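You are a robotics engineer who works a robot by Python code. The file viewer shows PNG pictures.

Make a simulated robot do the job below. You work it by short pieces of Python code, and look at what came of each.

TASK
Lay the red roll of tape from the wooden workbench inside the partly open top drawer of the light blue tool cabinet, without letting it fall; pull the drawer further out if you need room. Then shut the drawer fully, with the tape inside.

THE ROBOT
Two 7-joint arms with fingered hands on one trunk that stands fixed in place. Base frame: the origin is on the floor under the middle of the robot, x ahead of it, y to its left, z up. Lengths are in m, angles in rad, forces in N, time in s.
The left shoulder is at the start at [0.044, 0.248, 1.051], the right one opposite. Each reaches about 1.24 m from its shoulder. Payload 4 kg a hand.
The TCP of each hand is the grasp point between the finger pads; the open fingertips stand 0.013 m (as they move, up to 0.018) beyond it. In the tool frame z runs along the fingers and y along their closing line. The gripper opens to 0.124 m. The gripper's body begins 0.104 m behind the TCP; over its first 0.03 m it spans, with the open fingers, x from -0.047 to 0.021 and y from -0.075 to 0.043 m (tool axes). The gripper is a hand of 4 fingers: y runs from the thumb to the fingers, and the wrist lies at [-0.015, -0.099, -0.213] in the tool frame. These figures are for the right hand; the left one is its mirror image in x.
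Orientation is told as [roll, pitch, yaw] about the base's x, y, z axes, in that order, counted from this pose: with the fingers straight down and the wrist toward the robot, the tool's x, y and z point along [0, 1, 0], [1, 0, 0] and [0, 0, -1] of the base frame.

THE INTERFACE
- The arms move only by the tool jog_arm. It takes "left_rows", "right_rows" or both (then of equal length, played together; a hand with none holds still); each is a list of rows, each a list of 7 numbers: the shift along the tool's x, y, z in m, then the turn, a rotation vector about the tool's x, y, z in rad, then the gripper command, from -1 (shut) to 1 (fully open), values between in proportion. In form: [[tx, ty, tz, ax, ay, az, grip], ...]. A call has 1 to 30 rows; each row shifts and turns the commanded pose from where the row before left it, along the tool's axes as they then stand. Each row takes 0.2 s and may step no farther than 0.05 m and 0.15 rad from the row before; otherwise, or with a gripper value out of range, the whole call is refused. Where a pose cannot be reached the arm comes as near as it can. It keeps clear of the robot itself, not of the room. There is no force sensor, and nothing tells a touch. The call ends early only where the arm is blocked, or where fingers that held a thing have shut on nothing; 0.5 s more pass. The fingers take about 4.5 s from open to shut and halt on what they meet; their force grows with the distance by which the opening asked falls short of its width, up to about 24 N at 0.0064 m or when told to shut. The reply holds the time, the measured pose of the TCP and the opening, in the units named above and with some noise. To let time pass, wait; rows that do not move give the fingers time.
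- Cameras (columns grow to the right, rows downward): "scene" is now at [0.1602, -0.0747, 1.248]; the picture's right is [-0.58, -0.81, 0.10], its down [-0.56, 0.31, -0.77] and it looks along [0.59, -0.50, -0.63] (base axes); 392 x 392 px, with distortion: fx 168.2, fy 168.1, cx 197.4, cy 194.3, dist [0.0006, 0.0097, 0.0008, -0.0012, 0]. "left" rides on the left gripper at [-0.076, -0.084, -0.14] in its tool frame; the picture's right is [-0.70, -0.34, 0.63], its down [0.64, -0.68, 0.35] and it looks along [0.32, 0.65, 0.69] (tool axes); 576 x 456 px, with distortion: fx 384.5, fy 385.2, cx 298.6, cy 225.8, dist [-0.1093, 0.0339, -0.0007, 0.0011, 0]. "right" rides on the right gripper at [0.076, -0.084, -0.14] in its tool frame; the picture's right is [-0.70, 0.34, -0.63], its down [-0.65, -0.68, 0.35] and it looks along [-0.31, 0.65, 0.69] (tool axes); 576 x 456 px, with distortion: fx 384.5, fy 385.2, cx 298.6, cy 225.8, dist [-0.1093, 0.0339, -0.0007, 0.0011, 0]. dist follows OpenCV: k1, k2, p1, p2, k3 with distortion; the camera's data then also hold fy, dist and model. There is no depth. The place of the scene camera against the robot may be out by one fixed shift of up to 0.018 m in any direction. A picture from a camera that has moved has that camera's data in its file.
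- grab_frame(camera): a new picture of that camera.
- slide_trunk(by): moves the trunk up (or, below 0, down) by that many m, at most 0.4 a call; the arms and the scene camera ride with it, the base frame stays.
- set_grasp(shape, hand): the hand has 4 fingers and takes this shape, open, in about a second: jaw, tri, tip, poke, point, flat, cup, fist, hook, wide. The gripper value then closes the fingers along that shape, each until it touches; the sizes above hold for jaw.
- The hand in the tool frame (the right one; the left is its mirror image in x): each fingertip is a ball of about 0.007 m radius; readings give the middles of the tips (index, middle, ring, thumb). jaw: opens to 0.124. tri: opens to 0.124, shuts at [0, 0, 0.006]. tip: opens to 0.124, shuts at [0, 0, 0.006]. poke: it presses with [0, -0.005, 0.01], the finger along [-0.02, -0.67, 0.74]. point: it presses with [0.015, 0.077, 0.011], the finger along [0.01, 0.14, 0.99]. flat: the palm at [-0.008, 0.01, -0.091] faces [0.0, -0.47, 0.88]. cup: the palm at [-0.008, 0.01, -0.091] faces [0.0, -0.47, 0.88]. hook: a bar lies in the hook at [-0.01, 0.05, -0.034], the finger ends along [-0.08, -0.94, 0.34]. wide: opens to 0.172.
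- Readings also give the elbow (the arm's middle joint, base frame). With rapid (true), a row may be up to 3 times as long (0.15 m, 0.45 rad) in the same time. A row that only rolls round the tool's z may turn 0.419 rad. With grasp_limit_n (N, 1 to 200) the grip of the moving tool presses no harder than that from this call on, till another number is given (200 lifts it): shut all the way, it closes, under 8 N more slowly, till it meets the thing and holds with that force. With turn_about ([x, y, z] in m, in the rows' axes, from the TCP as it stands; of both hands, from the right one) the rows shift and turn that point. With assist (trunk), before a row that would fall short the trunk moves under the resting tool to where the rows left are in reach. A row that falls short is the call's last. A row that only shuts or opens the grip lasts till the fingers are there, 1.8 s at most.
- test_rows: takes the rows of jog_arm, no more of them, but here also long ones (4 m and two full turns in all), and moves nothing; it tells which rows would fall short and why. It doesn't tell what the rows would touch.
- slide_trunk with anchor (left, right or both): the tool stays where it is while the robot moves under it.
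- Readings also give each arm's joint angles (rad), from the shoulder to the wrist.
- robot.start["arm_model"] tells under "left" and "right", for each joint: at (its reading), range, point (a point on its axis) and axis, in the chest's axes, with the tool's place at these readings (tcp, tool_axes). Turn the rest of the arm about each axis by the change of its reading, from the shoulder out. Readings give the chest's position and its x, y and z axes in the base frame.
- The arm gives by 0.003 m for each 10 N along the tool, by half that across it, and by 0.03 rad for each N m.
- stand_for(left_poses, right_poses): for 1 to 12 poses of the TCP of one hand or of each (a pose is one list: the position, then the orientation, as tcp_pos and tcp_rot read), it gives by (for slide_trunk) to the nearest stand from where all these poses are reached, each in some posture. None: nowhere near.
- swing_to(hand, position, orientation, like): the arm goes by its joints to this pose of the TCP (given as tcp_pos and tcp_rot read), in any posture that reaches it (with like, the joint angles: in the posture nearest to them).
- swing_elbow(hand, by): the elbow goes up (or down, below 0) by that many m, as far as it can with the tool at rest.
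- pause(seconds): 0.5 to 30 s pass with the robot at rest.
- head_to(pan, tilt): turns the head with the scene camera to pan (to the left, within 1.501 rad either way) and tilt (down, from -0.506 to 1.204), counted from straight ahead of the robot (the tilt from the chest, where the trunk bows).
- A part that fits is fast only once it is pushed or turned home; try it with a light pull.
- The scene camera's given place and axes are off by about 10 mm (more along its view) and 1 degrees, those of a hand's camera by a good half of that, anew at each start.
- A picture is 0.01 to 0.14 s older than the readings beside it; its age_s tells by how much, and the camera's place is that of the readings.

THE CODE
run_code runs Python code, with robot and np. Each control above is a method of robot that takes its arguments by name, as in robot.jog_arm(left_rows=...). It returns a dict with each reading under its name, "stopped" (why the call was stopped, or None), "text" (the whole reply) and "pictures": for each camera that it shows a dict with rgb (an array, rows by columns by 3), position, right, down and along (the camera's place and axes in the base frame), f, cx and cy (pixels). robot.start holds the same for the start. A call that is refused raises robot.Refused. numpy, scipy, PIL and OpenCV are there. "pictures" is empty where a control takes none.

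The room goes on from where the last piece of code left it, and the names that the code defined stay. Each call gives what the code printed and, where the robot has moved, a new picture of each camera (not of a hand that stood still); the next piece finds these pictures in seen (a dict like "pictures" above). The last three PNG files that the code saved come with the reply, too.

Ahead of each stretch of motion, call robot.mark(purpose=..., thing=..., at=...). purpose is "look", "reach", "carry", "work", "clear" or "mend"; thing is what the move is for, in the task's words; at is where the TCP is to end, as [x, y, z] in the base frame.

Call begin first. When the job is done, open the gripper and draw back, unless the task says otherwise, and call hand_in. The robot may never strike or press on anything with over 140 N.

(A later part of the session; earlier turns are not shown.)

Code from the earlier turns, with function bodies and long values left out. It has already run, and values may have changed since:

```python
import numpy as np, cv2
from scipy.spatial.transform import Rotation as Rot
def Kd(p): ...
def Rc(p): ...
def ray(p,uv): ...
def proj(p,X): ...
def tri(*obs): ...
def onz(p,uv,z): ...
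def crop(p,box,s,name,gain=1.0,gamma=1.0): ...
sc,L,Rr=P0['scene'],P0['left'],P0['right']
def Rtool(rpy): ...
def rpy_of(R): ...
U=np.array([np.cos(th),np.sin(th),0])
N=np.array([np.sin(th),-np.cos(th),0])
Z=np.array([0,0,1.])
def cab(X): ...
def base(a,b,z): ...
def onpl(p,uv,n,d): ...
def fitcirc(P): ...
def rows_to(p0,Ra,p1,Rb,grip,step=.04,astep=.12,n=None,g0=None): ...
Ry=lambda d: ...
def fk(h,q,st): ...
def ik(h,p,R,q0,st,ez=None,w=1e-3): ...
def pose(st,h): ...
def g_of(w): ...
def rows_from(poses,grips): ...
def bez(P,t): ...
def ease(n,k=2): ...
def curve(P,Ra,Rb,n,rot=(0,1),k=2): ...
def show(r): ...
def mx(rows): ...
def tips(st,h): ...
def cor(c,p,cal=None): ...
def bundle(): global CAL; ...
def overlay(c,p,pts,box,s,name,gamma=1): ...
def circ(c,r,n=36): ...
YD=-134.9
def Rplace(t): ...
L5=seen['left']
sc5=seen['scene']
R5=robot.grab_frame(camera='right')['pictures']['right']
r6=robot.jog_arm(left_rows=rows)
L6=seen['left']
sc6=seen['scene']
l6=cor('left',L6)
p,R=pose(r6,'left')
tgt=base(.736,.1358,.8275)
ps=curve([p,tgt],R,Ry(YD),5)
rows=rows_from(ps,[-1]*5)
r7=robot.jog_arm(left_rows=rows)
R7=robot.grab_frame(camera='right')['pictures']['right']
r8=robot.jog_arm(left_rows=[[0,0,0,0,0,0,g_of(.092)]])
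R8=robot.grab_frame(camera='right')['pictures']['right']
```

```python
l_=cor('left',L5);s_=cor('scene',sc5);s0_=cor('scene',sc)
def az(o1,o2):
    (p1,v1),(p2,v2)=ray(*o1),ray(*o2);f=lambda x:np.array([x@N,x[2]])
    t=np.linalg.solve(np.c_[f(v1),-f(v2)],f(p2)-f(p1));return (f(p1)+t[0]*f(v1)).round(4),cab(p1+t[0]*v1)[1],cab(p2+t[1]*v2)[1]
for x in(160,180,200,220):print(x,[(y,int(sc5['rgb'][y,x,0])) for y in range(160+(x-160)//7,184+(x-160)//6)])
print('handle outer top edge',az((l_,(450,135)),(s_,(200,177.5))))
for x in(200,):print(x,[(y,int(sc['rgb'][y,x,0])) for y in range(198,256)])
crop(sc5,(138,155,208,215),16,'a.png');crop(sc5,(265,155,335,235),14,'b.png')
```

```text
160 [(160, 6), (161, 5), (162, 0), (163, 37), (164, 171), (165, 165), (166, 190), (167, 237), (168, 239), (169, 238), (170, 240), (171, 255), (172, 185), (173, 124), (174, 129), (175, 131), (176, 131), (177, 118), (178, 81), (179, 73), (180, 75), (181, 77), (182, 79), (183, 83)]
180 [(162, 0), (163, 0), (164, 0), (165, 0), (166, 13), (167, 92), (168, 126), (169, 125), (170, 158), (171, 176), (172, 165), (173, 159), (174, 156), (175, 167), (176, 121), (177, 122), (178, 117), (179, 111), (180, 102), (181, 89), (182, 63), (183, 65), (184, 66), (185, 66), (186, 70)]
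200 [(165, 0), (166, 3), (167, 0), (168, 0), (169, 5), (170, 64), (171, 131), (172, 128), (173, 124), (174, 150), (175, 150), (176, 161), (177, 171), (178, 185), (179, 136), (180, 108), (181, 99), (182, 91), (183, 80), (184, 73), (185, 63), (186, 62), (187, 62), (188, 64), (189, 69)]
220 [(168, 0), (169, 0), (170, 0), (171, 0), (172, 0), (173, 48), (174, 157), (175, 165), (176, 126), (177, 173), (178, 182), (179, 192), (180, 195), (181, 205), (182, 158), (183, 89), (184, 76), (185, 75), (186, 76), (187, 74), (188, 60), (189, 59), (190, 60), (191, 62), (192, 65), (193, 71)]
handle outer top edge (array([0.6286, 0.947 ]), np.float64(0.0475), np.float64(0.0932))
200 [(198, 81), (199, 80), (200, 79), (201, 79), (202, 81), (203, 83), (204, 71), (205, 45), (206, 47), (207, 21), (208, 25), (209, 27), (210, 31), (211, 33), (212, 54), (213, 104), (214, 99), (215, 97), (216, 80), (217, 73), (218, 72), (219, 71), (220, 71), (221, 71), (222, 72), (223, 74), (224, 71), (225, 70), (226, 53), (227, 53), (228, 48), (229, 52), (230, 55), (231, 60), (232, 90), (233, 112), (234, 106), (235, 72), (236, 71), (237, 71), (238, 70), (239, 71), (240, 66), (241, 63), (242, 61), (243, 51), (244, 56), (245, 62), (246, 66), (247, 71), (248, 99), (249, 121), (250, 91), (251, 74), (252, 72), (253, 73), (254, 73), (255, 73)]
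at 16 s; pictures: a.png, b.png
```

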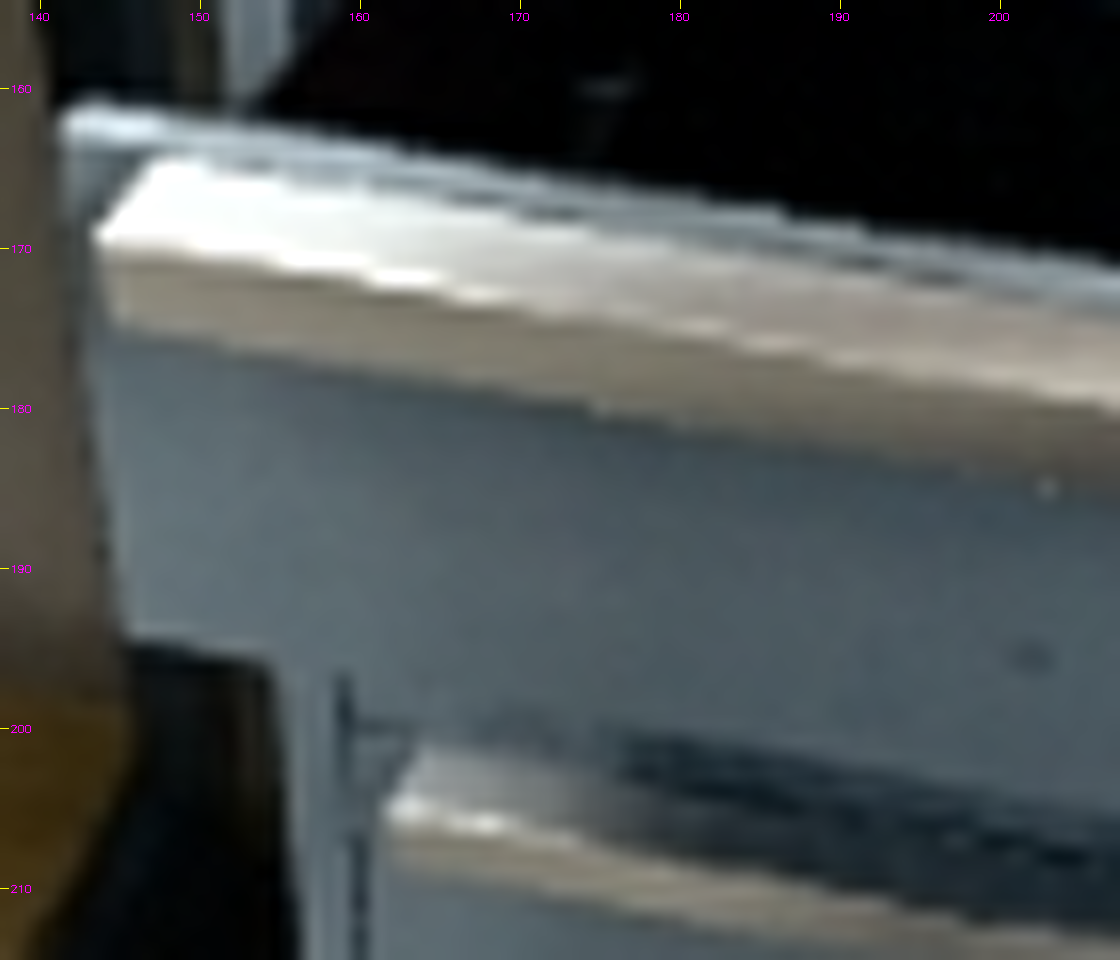

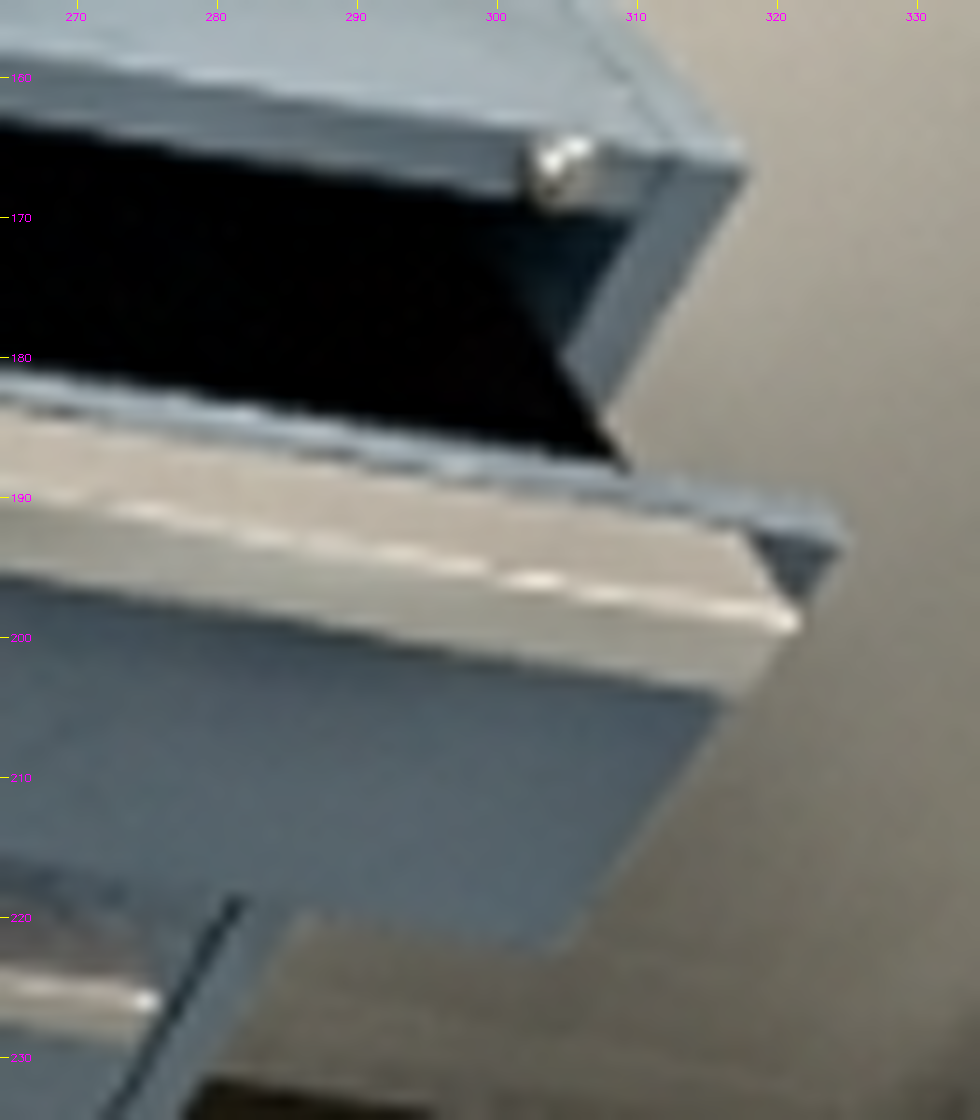

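```python
HP=[([x,y,z],r) for x in(-.012,.012,.034) for y,z,r in[(.035,-.09,.015),(.062,-.04,.012),(.062,-.015,.01)]]+[([-.008,.053,.005],.007),([.009,.053,.005],.007),([.025,.054,0],.007),
 ([0,-.03,-.11],.022),([0,-.045,-.045],.013),([0,-.055,.005],.009),([.015,-.05,-.16],.04),([.015,-.099,-.213],.055),([-.076,-.084,-.15],.014),([-.088,-.11,-.168],.018)]
def boxes(d=0):return {'front':(.66+d,.677+d,.80,.946),'handle':(.626+d,.66+d,.918,.943),'cab':(.811,1.3,0,.97),'h2':(.776,.811,.77,.797)}
def clear(p,R,d=0):
    out={}
    for k,(a0,a1,z0,z1) in boxes(d).items():
        m=9
        for q,r in HP:
            a,b,z=cab(p+R@np.array(q));m=min(m,np.hypot(max(a0-a,0,a-a1),max(z0-z,0,z-z1))-r)
        out[k]=round(float(m),3)
    return out
Rpush=Rtool([0,np.radians(-55),np.radians(-44.9)]);tipoff=Rpush@np.array([0,.053,.005]);print(cab(Rpush[:,2]),cab(tipoff))
def ptcp(a_face,b=.10,z=.855):return base(a_face-.007,b,z)-tipoff
p,R=pose(r8,'left')
up=[(p+Z*d,R) for d in(0,.012,.035,.07,.105,.14)]
p1=up[-1][0];pe=ptcp(.64)
P=[p1,p1+Z*.10,base(.56,.12,1.06),base(.50,.10,.83),pe-N*.05,pe]
ts=np.linspace(0,1,500);X=np.array([bez(P,t) for t in ts]);s=np.r_[0,np.cumsum(np.linalg.norm(np.diff(X,axis=0),axis=1))];print(s[-1]);s/=s[-1]
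w=np.r_[np.linspace(1.3,1,4),np.ones(11),.8,.55,.3];e=np.cumsum(w)/w.sum()
wr=np.r_[.3,.7,np.ones(12),.7,.3,0,0];er=np.cumsum(wr)/wr.sum();rv=Rot.from_matrix(R.T@Rpush).as_rotvec()
ps=up+[(bez(P,np.interp(a,s,ts)),R@Rot.from_rotvec(rv*b).as_matrix()) for a,b in zip(e,er)]
q=np.array(r8['left_joint angles'])
for pp,RR in ps:
    q,_=ik('left',pp,RR,q,r8);pts=fk('left',q,r8)[2];print(cab(pp).round(3),clear(pp,RR),cab(pts[3]).round(2),cab(pts[5]).round(2),q.round(2))
print('end',clear(ptcp(.811),Rpush,.151))
rows=rows_from(ps,[g_of(.092)]*len(ps));print(mx(rows))
print(robot.test_rows(left_rows=rows+rows_to(pe,Rpush,ptcp(.82),Rpush,g_of(.092),n=4))['text'])
```

```text
[ 0.8191 -0.0029 -0.5736] [ 0.0345 -0.0001  0.0405]
0.3865005202702004
[0.734 0.136 0.828] {'front': 0.018, 'handle': 0.021, 'cab': 0.023, 'h2': 0.028} [0.32 0.45 1.04] [0.75 0.24 1.04] [ 1.72 -0.22 -1.57  1.09  2.14 -1.26 -1.13]
[0.734 0.136 0.84 ] {'front': 0.03, 'handle': 0.033, 'cab': 0.028, 'h2': 0.039} [0.32 0.45 1.05] [0.75 0.24 1.05] [ 1.73 -0.22 -1.56  1.09  2.14 -1.27 -1.12]
[0.734 0.136 0.863] {'front': 0.031, 'handle': 0.048, 'cab': 0.028, 'h2': 0.061} [0.32 0.45 1.06] [0.75 0.24 1.08] [ 1.75 -0.22 -1.54  1.09  2.15 -1.29 -1.11]
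[0.734 0.136 0.898] {'front': 0.033, 'handle': 0.05, 'cab': 0.031, 'h2': 0.095} [0.32 0.45 1.08] [0.75 0.24 1.11] [ 1.79 -0.23 -1.52  1.08  2.17 -1.31 -1.1 ]
[0.734 0.136 0.933] {'front': 0.035, 'handle': 0.052, 'cab': 0.031, 'h2': 0.128} [0.32 0.44 1.1 ] [0.75 0.24 1.15] [ 1.83 -0.23 -1.49  1.07  2.19 -1.34 -1.08]
[0.734 0.136 0.968] {'front': 0.045, 'handle': 0.062, 'cab': 0.035, 'h2': 0.162} [0.32 0.44 1.12] [0.75 0.24 1.18] [ 1.86 -0.24 -1.47  1.05  2.21 -1.37 -1.07]
[0.727 0.135 0.996] {'front': 0.056, 'handle': 0.071, 'cab': 0.054, 'h2': 0.19} [0.31 0.45 1.13] [0.74 0.24 1.21] [ 1.89 -0.21 -1.44  1.09  2.22 -1.35 -1.03]
[0.708 0.133 1.014] {'front': 0.056, 'handle': 0.067, 'cab': 0.08, 'h2': 0.212} [0.29 0.48 1.14] [0.7  0.24 1.22] [ 1.9  -0.14 -1.43  1.22  2.21 -1.25 -0.93]
[0.684 0.13  1.02 ] {'front': 0.053, 'handle': 0.057, 'cab': 0.102, 'h2': 0.225} [0.26 0.52 1.14] [0.66 0.25 1.22] [ 1.9  -0.05 -1.43  1.39  2.16 -1.09 -0.8 ]
[0.662 0.128 1.016] {'front': 0.048, 'handle': 0.05, 'cab': 0.117, 'h2': 0.232} [0.24 0.55 1.14] [0.61 0.25 1.21] [ 1.9   0.03 -1.45  1.54  2.1  -0.93 -0.66]
[0.642 0.125 1.008] {'front': 0.048, 'handle': 0.038, 'cab': 0.13, 'h2': 0.237} [0.21 0.58 1.15] [0.57 0.26 1.19] [ 1.92  0.1  -1.5   1.68  2.   -0.75 -0.5 ]
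[0.623 0.122 0.997] {'front': 0.057, 'handle': 0.032, 'cab': 0.142, 'h2': 0.238} [0.19 0.59 1.17] [0.53 0.25 1.17] [ 1.95  0.16 -1.57  1.8   1.85 -0.57 -0.29]
[0.606 0.119 0.982] {'front': 0.05, 'handle': 0.039, 'cab': 0.153, 'h2': 0.236} [0.17 0.61 1.16] [0.49 0.25 1.14] [ 1.95  0.2  -1.6   1.92  1.52 -0.46  0.07]
[0.591 0.117 0.966] {'front': 0.045, 'handle': 0.035, 'cab': 0.164, 'h2': 0.233} [0.16 0.63 1.08] [0.45 0.24 1.11] [ 1.79  0.23 -1.5   2.02  1.11 -0.57  0.39]
[0.578 0.114 0.948] {'front': 0.042, 'handle': 0.024, 'cab': 0.175, 'h2': 0.23} [0.16 0.63 1.01] [0.42 0.23 1.08] [ 1.63  0.24 -1.43  2.1   0.81 -0.69  0.58]
[0.567 0.111 0.929] {'front': 0.043, 'handle': 0.016, 'cab': 0.187, 'h2': 0.225} [0.15 0.62 0.93] [0.39 0.22 1.04] [ 1.49  0.24 -1.38  2.18  0.56 -0.81  0.71]
[0.558 0.109 0.908] {'front': 0.05, 'handle': 0.016, 'cab': 0.198, 'h2': 0.22} [0.14 0.6  0.87] [0.36 0.2  1.01] [ 1.35  0.23 -1.36  2.23  0.34 -0.9   0.79]
[0.552 0.107 0.887] {'front': 0.058, 'handle': 0.024, 'cab': 0.209, 'h2': 0.215} [0.13 0.58 0.8 ] [0.34 0.18 0.97] [ 1.22  0.21 -1.36  2.26  0.13 -0.98  0.85]
[0.549 0.104 0.865] {'front': 0.064, 'handle': 0.031, 'cab': 0.215, 'h2': 0.208} [0.11 0.55 0.75] [0.33 0.16 0.93] [ 1.09  0.19 -1.36  2.27 -0.08 -1.03  0.91]
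[0.552 0.102 0.843] {'front': 0.064, 'handle': 0.037, 'cab': 0.215, 'h2': 0.198} [0.09 0.51 0.7 ] [0.33 0.14 0.9 ] [ 0.98  0.17 -1.38  2.25 -0.29 -1.06  0.97]
[0.564 0.101 0.824] {'front': 0.054, 'handle': 0.041, 'cab': 0.205, 'h2': 0.182} [0.08 0.48 0.67] [0.33 0.12 0.87] [ 0.91  0.14 -1.38  2.21 -0.43 -1.05  1.02]
[0.58  0.1   0.816] {'front': 0.039, 'handle': 0.038, 'cab': 0.19, 'h2': 0.166} [0.09 0.47 0.66] [0.35 0.12 0.86] [ 0.88  0.12 -1.38  2.17 -0.48 -1.04  1.05]
[0.592 0.1   0.815] {'front': 0.027, 'handle': 0.031, 'cab': 0.178, 'h2': 0.154} [0.09 0.47 0.67] [0.36 0.12 0.86] [ 0.89  0.11 -1.37  2.14 -0.48 -1.03  1.06]
[0.598 0.1   0.814] {'front': 0.02, 'handle': 0.027, 'cab': 0.171, 'h2': 0.147} [0.1  0.47 0.67] [0.37 0.12 0.86] [ 0.89  0.1  -1.37  2.12 -0.48 -1.02  1.06]
end {'front': 0.0, 'handle': 0.018, 'cab': 0.0, 'h2': 0.025}
(23, np.float64(0.035), np.float64(0.128))
every row is in reach
left fingertips at the last pose, as now bent (base frame): [[0.644, -0.507, 0.855], [0.656, -0.495, 0.856], [0.664, -0.481, 0.859], [0.607, -0.459, 0.768]]
at 16 s; pictures: scene
```

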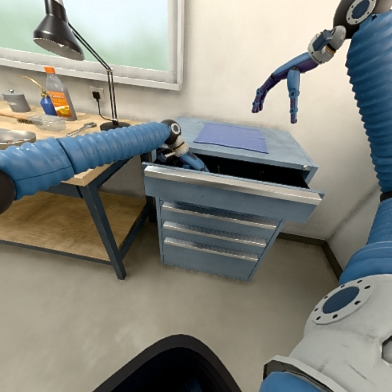

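```python
Rpush=Rtool([0,np.radians(-55),np.radians(-53)]);tipoff=Rpush@np.array([0.009,.053,.005])
pe=ptcp(.64,.10,.85)
P=[p1,p1+Z*.10,base(.53,.12,1.07),base(.48,.10,.83),pe-N*.055,pe]
X=np.array([bez(P,t) for t in ts]);s=np.r_[0,np.cumsum(np.linalg.norm(np.diff(X,axis=0),axis=1))];s/=s[-1]
rv=Rot.from_matrix(R.T@Rpush).as_rotvec()
ps=up+[(bez(P,np.interp(a,s,ts)),R@Rot.from_rotvec(rv*b).as_matrix()) for a,b in zip(e,er)]
cl=[min(clear(pp,RR).values()) for pp,RR in ps];print(cl)
G=g_of(.092);rows=rows_from(ps,[G]*len(ps));print(mx(rows))
t=robot.test_rows(left_rows=rows)['text'];print(t)
if 'every row' in t and min(cl[1:-1])>.022:
    robot.mark(purpose='clear',thing='red roll of tape',at=ps[6][0].tolist())
    r9=robot.jog_arm(left_rows=rows[:6]);print(r9['stopped'],cab(r9['left_tcp_pos']))
    if r9['stopped'] is None:
        robot.mark(purpose='reach',thing='top drawer of the tool cabinet',at=pe.tolist())
        r10=robot.jog_arm(left_rows=rows_from([pose(r9,'left')]+ps[7:],[G]*len(ps)));show(r10);print([cab(x) for x in tips(r10,'left')])
        R10=robot.grab_frame(camera='right')['pictures']['right'];crop(R10,(0,0,576,456),2,'a.png',gamma=.7)
```

```text
[0.018, 0.028, 0.028, 0.031, 0.031, 0.035, 0.056, 0.056, 0.055, 0.052, 0.043, 0.042, 0.052, 0.042, 0.035, 0.03, 0.032, 0.037, 0.041, 0.044, 0.044, 0.04, 0.027, 0.02]
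(23, np.float64(0.035), np.float64(0.12))
every row is in reach
left fingertips at the last pose, as now bent (base frame): [[0.507, -0.385, 0.849], [0.521, -0.375, 0.849], [0.532, -0.362, 0.853], [0.478, -0.331, 0.762]]
None [0.7263 0.1339 0.9959]
t: 21.5
left_tcp_pos: [0.4901, -0.3501, 0.812]
left_tcp_rot: [0.001, -0.958, -0.926]
left_width: 0.0915
left_shape: jaw
left_fingertips: [[-0.0086, 0.0522, 0.0048], [0.0099, 0.053, 0.0054], [0.0249, 0.0539, -0.0001], [-0.0002, -0.0538, 0.0041]]
left_joint angles: [1.033, 0.173, -1.445, 2.14, -0.394, -0.916, 1.173]
left_elbow: [0.4453, 0.3014, 0.718]
right_tcp_pos: [0.4717, -0.606, 1.1391]
right_tcp_rot: [0.002, 0.003, 0.001]
right_width: 0.1237
right_shape: jaw
right_fingertips: [[0.0077, 0.0696, 0.0055], [-0.0088, 0.0681, 0.0054], [-0.0256, 0.0705, 0.0002], [-0.0001, -0.0688, 0.001]]
right_joint angles: [0.351, 1.421, 0.668, 2.059, 1.543, -1.812, 0.403]
right_elbow: [0.081, -0.7666, 1.0024]
left joints allow a turn about the tool's z of: [2.443, -0.873]
trunk travel left (down, up): [-0.215, 0.263]
chest position: [0.0081, -0.0041, 1.0548]
chest axes: [[0.9857, 0.0009, -0.1687], [-0.0001, 1.0, 0.0047], [0.1687, -0.0046, 0.9857]]
head pan, tilt: [-0.63, 0.546]
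[array([0.627 , 0.0824, 0.8519]), array([0.6306, 0.1006, 0.8523]), array([0.6288, 0.116 , 0.8562]), array([0.5673, 0.0997, 0.7656])]
at 22 s; pictures: scene, left, a.png
```

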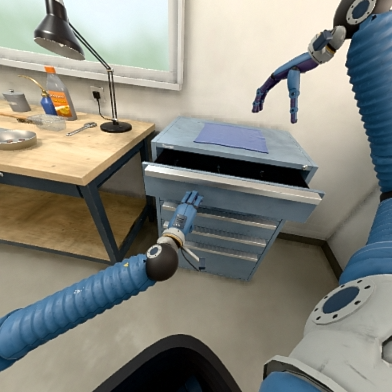

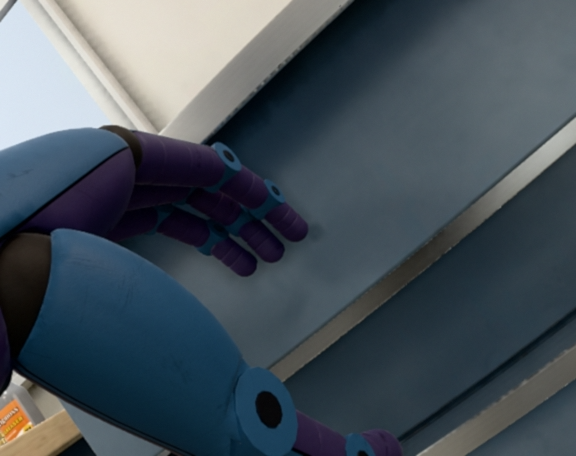

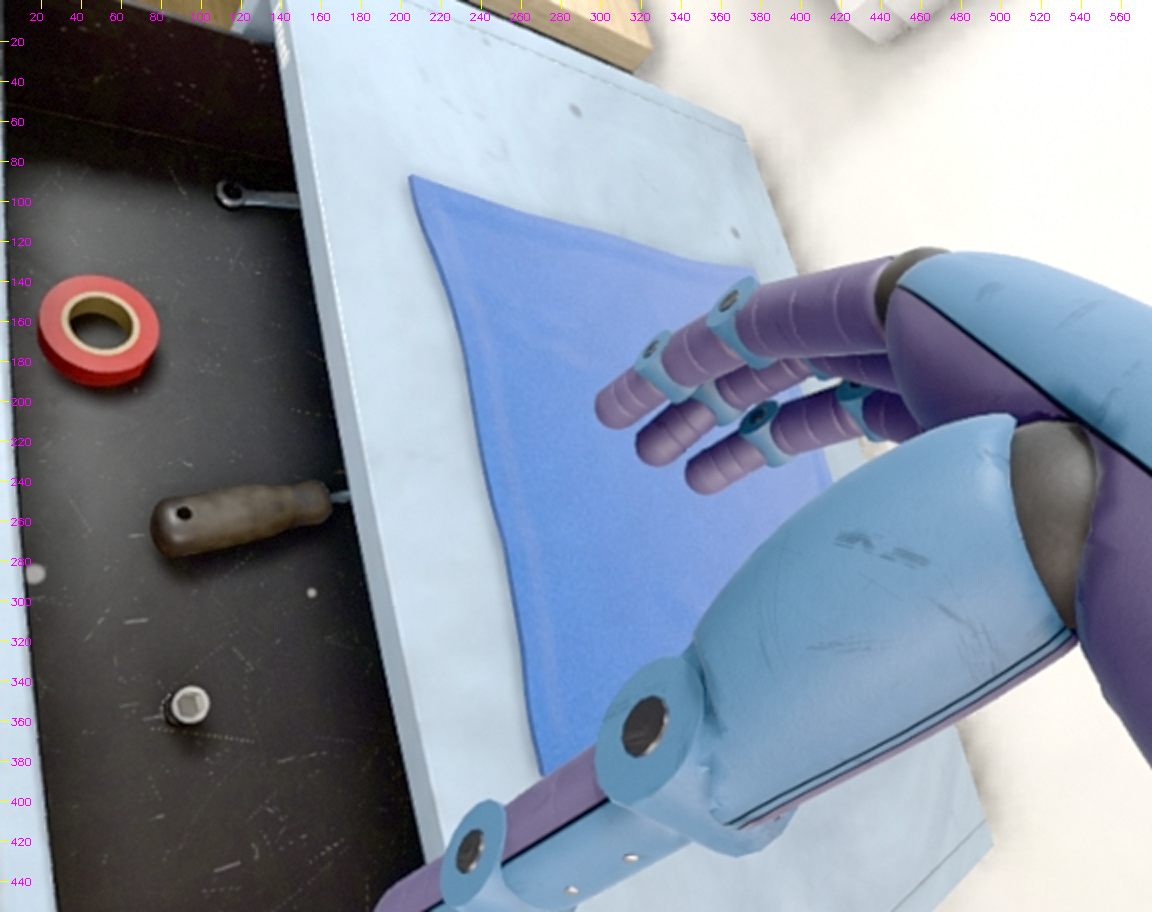

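```python
p,R=pose(r10,'left');D=.795-.6376
w=np.r_[.004,.007,.007,.006,.007,.009,np.full(8,.012),.01,.008,.005,.003];d=np.r_[0,np.cumsum(w)/w.sum()*D]
n45=np.array([np.sin(np.radians(45.1)),-np.cos(np.radians(45.1)),0])
rows=rows_from([(p+n45*x,R) for x in d],[G]*len(d));print(mx(rows))
robot.mark(purpose='work',thing='top drawer of the tool cabinet',at=(p+n45*(D+.017)).tolist())
r11=robot.jog_arm(left_rows=rows);show(r11);print([cab(x) for x in tips(r11,'left')],cab(r11['left_tcp_pos']),cab(p+n45*D))
R11=robot.grab_frame(camera='right')['pictures']['right'];crop(R11,(0,0,288,456),3,'a.png')
```

```text
(18, np.float64(0.012), np.float64(0.0))
t: 25.6
left_tcp_pos: [0.6014, -0.4613, 0.8105]
left_tcp_rot: [0.004, -0.96, -0.932]
left_width: 0.0919
left_shape: jaw
left_fingertips: [[-0.0086, 0.0522, 0.0048], [0.0085, 0.0533, 0.0047], [0.0249, 0.0539, -0.0001], [-0.0002, -0.0538, 0.0041]]
left_joint angles: [1.114, -0.009, -1.389, 1.765, -0.358, -0.73, 1.215]
left_elbow: [0.4689, 0.2079, 0.7527]
right_tcp_pos: [0.4717, -0.606, 1.1392]
right_tcp_rot: [0.002, 0.003, 0.001]
right_width: 0.1237
right_shape: jaw
right_fingertips: [[0.0077, 0.0696, 0.0055], [-0.0088, 0.0681, 0.0054], [-0.0256, 0.0705, 0.0002], [-0.0001, -0.0688, 0.001]]
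right_joint angles: [0.353, 1.424, 0.668, 2.059, 1.546, -1.812, 0.403]
right_elbow: [0.0806, -0.7674, 1.0046]
left joints allow a turn about the tool's z of: [2.443, -0.873]
trunk travel left (down, up): [-0.215, 0.263]
chest position: [0.0083, -0.0061, 1.0555]
chest axes: [[0.9855, 0.0009, -0.1695], [0.0, 1.0, 0.0053], [0.1695, -0.0052, 0.9855]]
head pan, tilt: [-0.63, 0.546]
[array([0.7842, 0.0815, 0.8505]), array([0.7872, 0.0983, 0.8515]), array([0.7861, 0.1151, 0.8548]), array([0.7247, 0.0991, 0.7641])] [0.752  0.0951 0.8105] [0.752  0.0953 0.812 ]
at 26 s; pictures: scene, left, a.png
```

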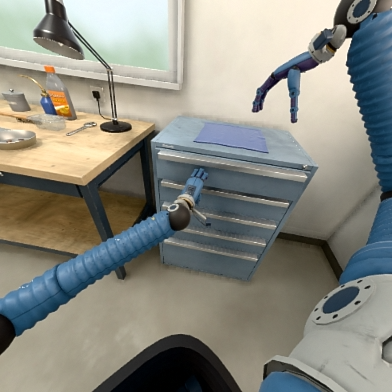

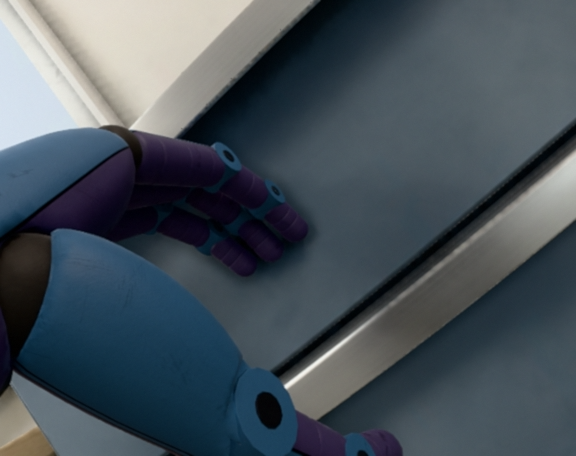

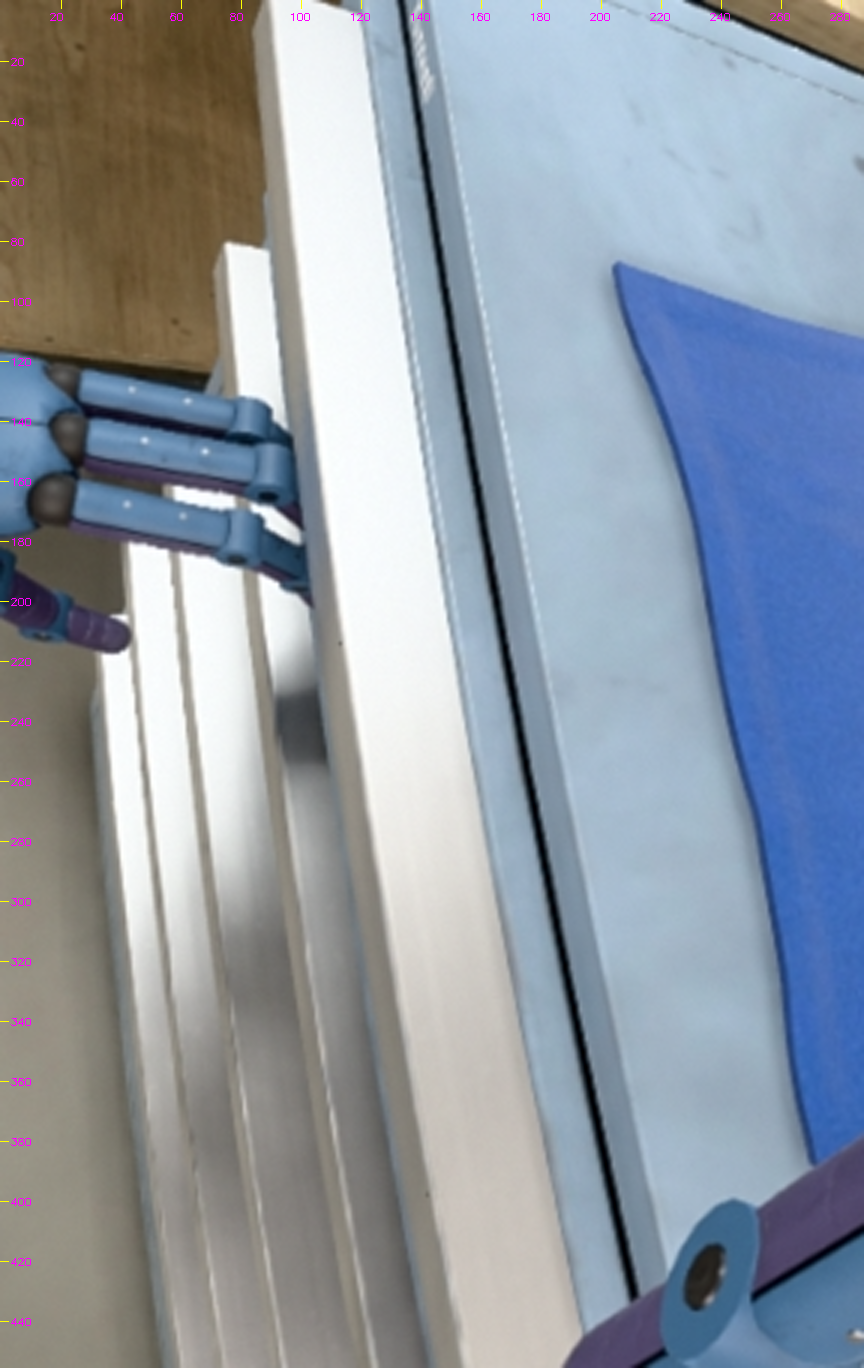

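```python
R_=cor('right',R11)
y=300;print([(x,int(R11['rgb'][y-1:y+2,x,2].mean())) for x in range(34,210)])
print('cab edge',cab(onz(R_,(200.5,300),.970)),'panel front',cab(onz(R_,(165,300),.946)),'handle',cab(onz(R_,(123,300),.942)),'h2',cab(onz(R_,(100.5,300),.796)),'h3',cab(onz(R_,(74,300),.65)))
```

```text
[(34, 93), (35, 102), (36, 114), (37, 123), (38, 124), (39, 125), (40, 135), (41, 180), (42, 242), (43, 244), (44, 242), (45, 240), (46, 239), (47, 236), (48, 234), (49, 232), (50, 223), (51, 172), (52, 130), (53, 127), (54, 185), (55, 233), (56, 232), (57, 229), (58, 227), (59, 224), (60, 222), (61, 219), (62, 210), (63, 203), (64, 197), (65, 194), (66, 190), (67, 185), (68, 151), (69, 129), (70, 128), (71, 124), (72, 150), (73, 174), (74, 172), (75, 172), (76, 171), (77, 170), (78, 168), (79, 168), (80, 166), (81, 162), (82, 159), (83, 152), (84, 145), (85, 140), (86, 140), (87, 136), (88, 134), (89, 129), (90, 128), (91, 126), (92, 125), (93, 122), (94, 126), (95, 127), (96, 126), (97, 123), (98, 125), (99, 136), (100, 163), (101, 167), (102, 161), (103, 160), (104, 158), (105, 156), (106, 153), (107, 150), (108, 147), (109, 144), (110, 142), (111, 139), (112, 134), (113, 130), (114, 127), (115, 126), (116, 121), (117, 120), (118, 123), (119, 126), (120, 126), (121, 126), (122, 125), (123, 121), (124, 121), (125, 120), (126, 132), (127, 166), (128, 201), (129, 223), (130, 220), (131, 217), (132, 217), (133, 216), (134, 216), (135, 216), (136, 216), (137, 216), (138, 218), (139, 219), (140, 218), (141, 216), (142, 215), (143, 215), (144, 215), (145, 214), (146, 213), (147, 212), (148, 211), (149, 210), (150, 208), (151, 208), (152, 207), (153, 206), (154, 206), (155, 205), (156, 206), (157, 207), (158, 207), (159, 205), (160, 201), (161, 198), (162, 194), (163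, 194), (164, 191), (165, 162), (166, 150), (167, 166), (168, 184), (169, 192), (170, 192), (171, 193), (172, 194), (173, 195), (174, 194), (175, 193), (176, 191), (177, 188), (178, 186), (179, 183), (180, 174), (181, 145), (182, 87), (183, 26), (184, 20), (185, 77), (186, 139), (187, 156), (188, 158), (189, 161), (190, 162), (191, 163), (192, 164), (193, 162), (194, 159), (195, 164), (196, 196), (197, 212), (198, 211), (199, 207), (200, 208), (201, 208), (202, 207), (203, 207), (204, 209), (205, 208), (206, 208), (207, 207), (208, 207), (209, 207)]
cab edge [ 0.8164 -0.0678  0.97  ] panel front [ 0.7947 -0.0594  0.946 ] handle [ 0.7594 -0.0532  0.942 ] h2 [ 0.7802 -0.0257  0.796 ] h3 [0.7815 0.0045 0.65  ]
at 26 s; pictures: none, as the robot has not moved
```

```python
p,R=pose(r11,'left');d=np.r_[0,np.cumsum([.003,.004,.004,.003,.0025,.0015,.001])]
rows=rows_from([(p+n45*x,R) for x in d],[G]*len(d))
robot.mark(purpose='work',thing='top drawer of the tool cabinet',at=(p+n45*d[-1]).tolist())
r12=robot.jog_arm(left_rows=rows);print(r12['stopped'],r12['left_tcp_rot'],r12['left_fingertips']);print([cab(x) for x in tips(r12,'left')],cab(r12['left_tcp_pos']),cab(p+n45*d[-1]))
R12=robot.grab_frame(camera='right')['pictures']['right'];crop(R12,(0,0,288,456),3,'a.png')
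y=300;print([(x,int(R12['rgb'][y-1:y+2,x,2].mean())) for x in range(64,204)])
```

```text
None [0.003, -0.964, -0.932] [[-0.0086, 0.0522, 0.0048], [0.0096, 0.0499, 0.005], [0.0249, 0.0539, -0.0001], [-0.0002, -0.0538, 0.0041]]
[array([0.8017, 0.081 , 0.8523]), array([0.8033, 0.0991, 0.8504]), array([0.8037, 0.1145, 0.8566]), array([0.7427, 0.0985, 0.7657])] [0.7697 0.0945 0.8122] [0.771  0.0951 0.8105]
[(64, 202), (65, 199), (66, 196), (67, 191), (68, 158), (69, 130), (70, 131), (71, 129), (72, 151), (73, 176), (74, 172), (75, 170), (76, 171), (77, 170), (78, 168), (79, 166), (80, 165), (81, 163), (82, 159), (83, 153), (84, 145), (85, 140), (86, 139), (87, 138), (88, 134), (89, 130), (90, 128), (91, 128), (92, 127), (93, 123), (94, 129), (95, 134), (96, 134), (97, 130), (98, 132), (99, 150), (100, 188), (101, 196), (102, 189), (103, 188), (104, 190), (105, 189), (106, 188), (107, 185), (108, 185), (109, 185), (110, 184), (111, 183), (112, 180), (113, 178), (114, 175), (115, 172), (116, 168), (117, 164), (118, 160), (119, 158), (120, 154), (121, 151), (122, 147), (123, 142), (124, 136), (125, 132), (126, 129), (127, 124), (128, 104), (129, 101), (130, 111), (131, 115), (132, 119), (133, 122), (134, 123), (135, 122), (136, 120), (137, 123), (138, 129), (139, 128), (140, 128), (141, 128), (142, 125), (143, 122), (144, 121), (145, 122), (146, 150), (147, 184), (148, 216), (149, 223), (150, 214), (151, 211), (152, 210), (153, 208), (154, 208), (155, 207), (156, 208), (157, 209), (158, 209), (159, 206), (160, 203), (161, 201), (162, 200), (163, 200), (164, 201), (165, 199), (166, 199), (167, 198), (168, 196), (169, 195), (170, 194), (171, 195), (172, 194), (173, 193), (174, 193), (175, 193), (176, 191), (177, 187), (178, 181), (179, 174), (180, 169), (181, 167), (182, 158), (183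, 124), (184, 101), (185, 120), (186, 140), (187, 148), (188, 156), (189, 158), (190, 159), (191, 160), (192, 161), (193, 161), (194, 159), (195, 161), (196, 191), (197, 214), (198, 217), (199, 213), (200, 212), (201, 213), (202, 214), (203, 213)]
at 27 s; pictures: scene, left, a.png
```

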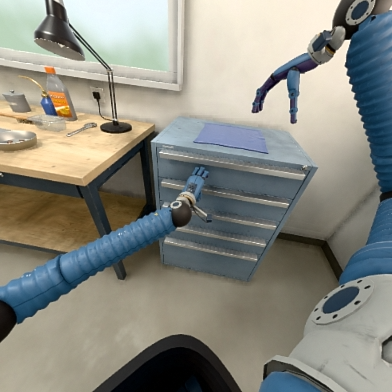

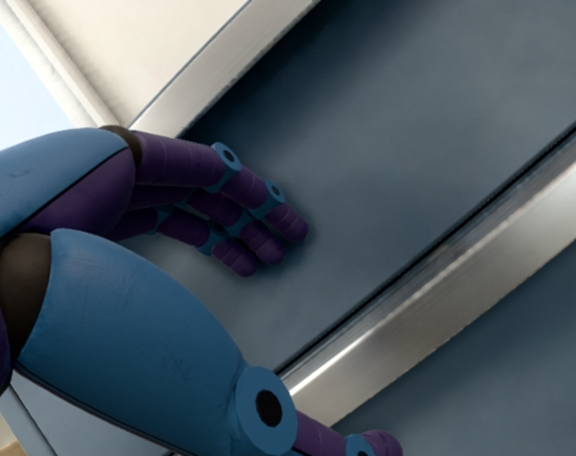

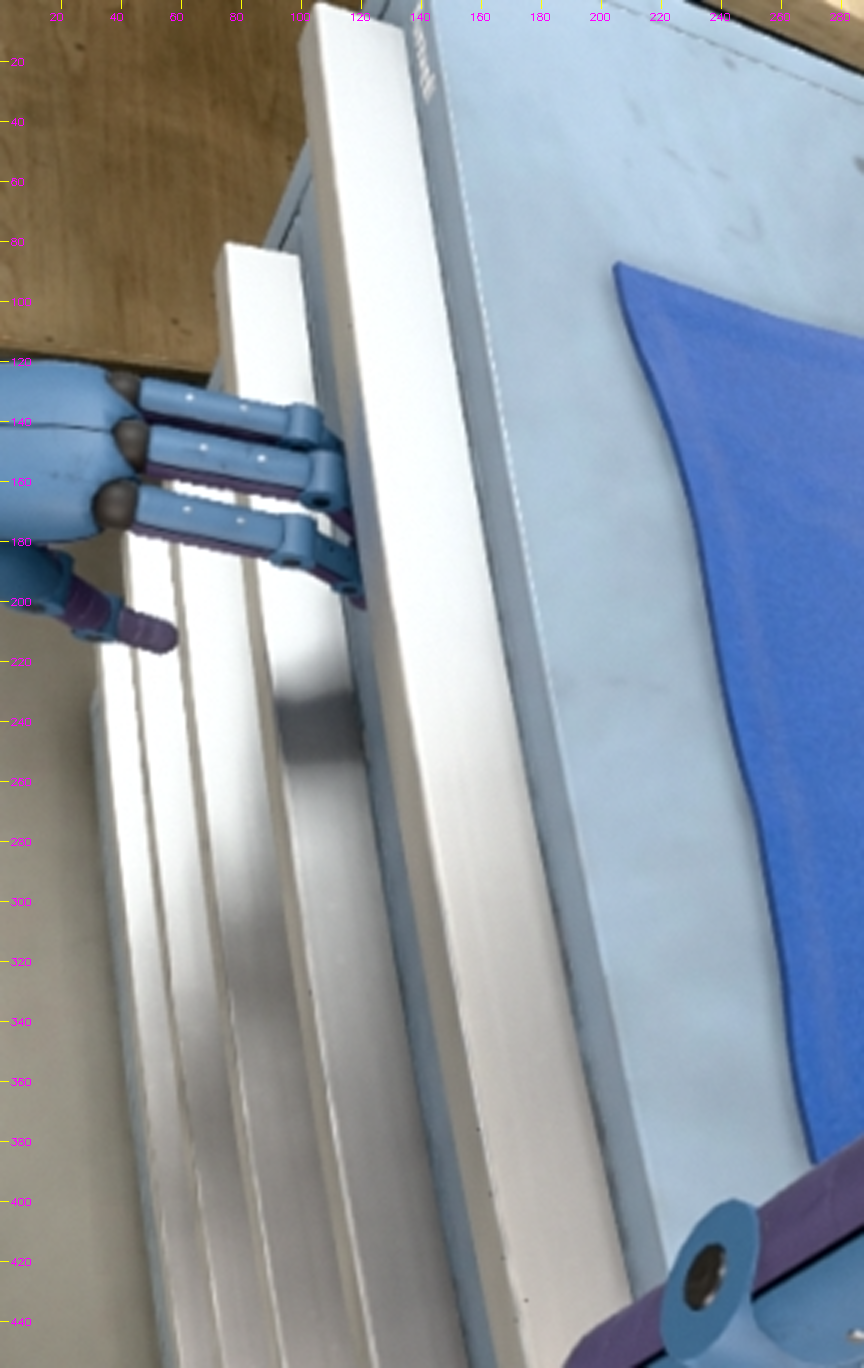

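```python
R_=cor('right',R12)
print('cab edge',cab(onz(R_,(196,300),.970)),'seam',cab(onz(R_,(184,300),.946)))
print([cab(onz(R_,(x,300),.942-.146*i))[0] for i,x in enumerate([146.7,99.3,72,53.9,41.2])])
print('corners',[cab(onpl(R_,uv,U,.295)) for uv in[(104.5,0.5),(74.5,80),(54,138)]])
crop(R12,(60,0,180,130),8,'a.png');crop(seen['scene'],(140,125,330,240),6,'b.png');crop(seen['left'],(260,100,576,440),3,'c.png',gamma=.7)
```

```text
cab edge [ 0.8121 -0.0673  0.97  ] seam [ 0.8126 -0.0622  0.946 ]
[np.float64(0.7796), np.float64(0.7788), np.float64(0.7788), np.float64(0.7786), np.float64(0.7787)]
corners [array([0.7843, 0.295 , 0.935 ]), array([0.7841, 0.295 , 0.7841]), array([0.7839, 0.295 , 0.6215])]
at 27 s; pictures: a.png, b.png, c.png
```

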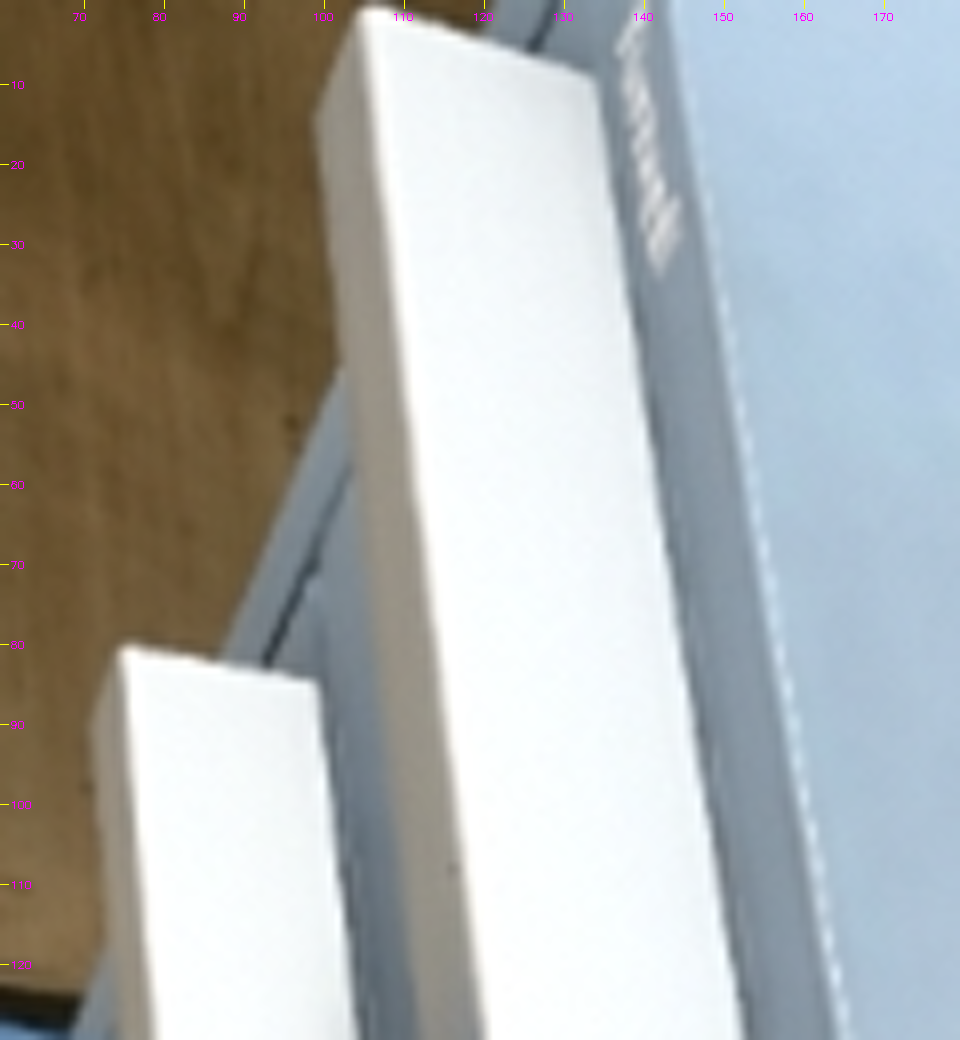

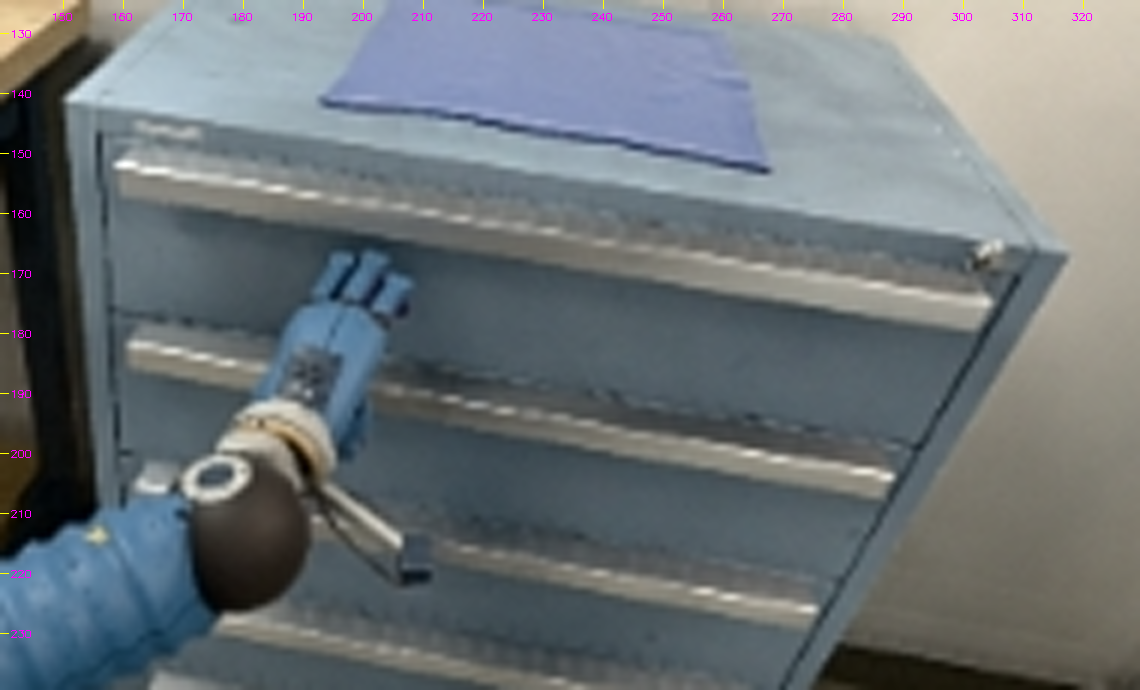

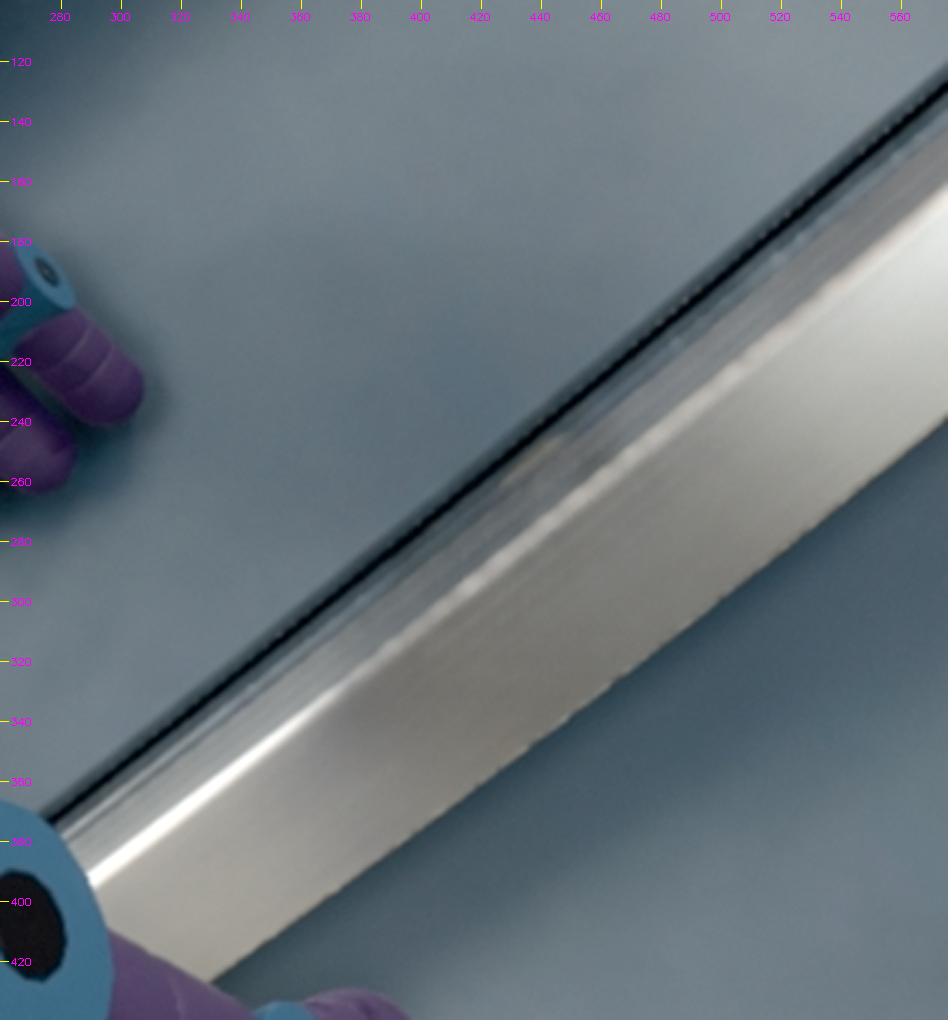

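```python
p,R=pose(r12,'left');tgt=p-n45*.15
ps=curve([p,tgt],R,R,7);rows=rows_from(ps,[G,G,*np.linspace(G,1,6)[1:]])
robot.mark(purpose='clear',thing='top drawer of the tool cabinet',at=tgt.tolist())
r13=robot.jog_arm(left_rows=rows);print(r13['stopped'],r13['left_width'],cab(r13['left_tcp_pos']))
R13=robot.grab_frame(camera='right')['pictures']['right'];crop(R13,(0,0,576,456),2,'a.png')
y=300;print([(x,int(R13['rgb'][y-1:y+2,x,2].mean())) for x in [*range(96,103),*range(142,151),*range(192,200)]])
```

```text
None 0.1238 [0.6216 0.0975 0.8128]
[(96, 134), (97, 131), (98, 138), (99, 179), (100, 202), (101, 201), (102, 195), (142, 128), (143, 125), (144, 125), (145, 138), (146, 178), (147, 209), (148, 231), (149, 226), (150, 220), (192, 166), (193, 166), (194, 164), (195, 178), (196, 212), (197, 224), (198, 220), (199, 219)]
at 29 s; pictures: scene, left, a.png
```

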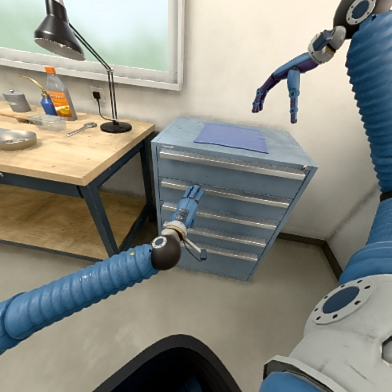

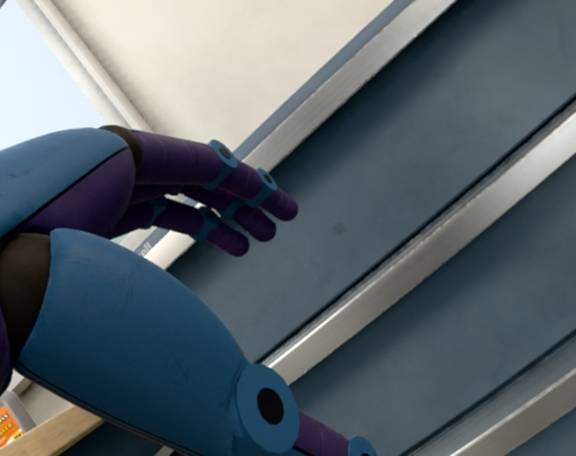

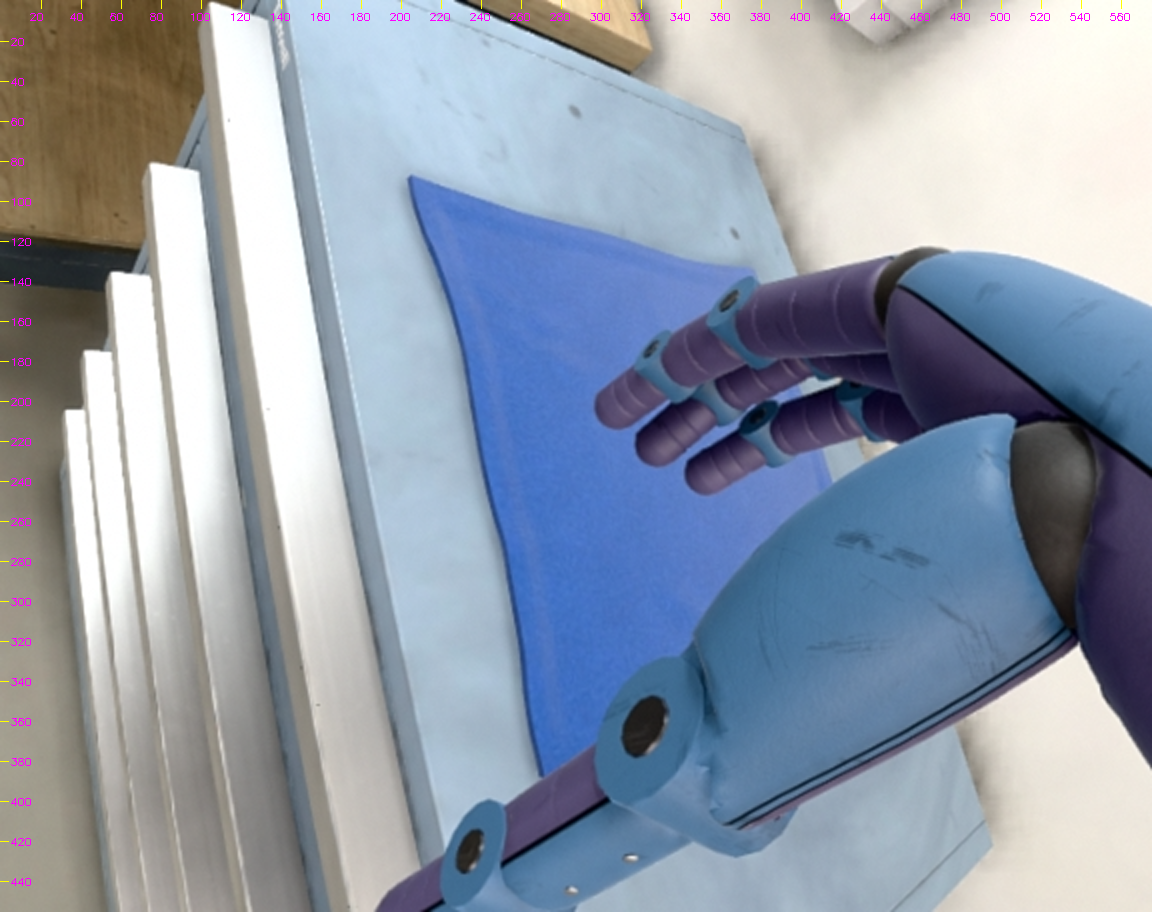

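Request:
hand_in()

```text
Handed in.
```

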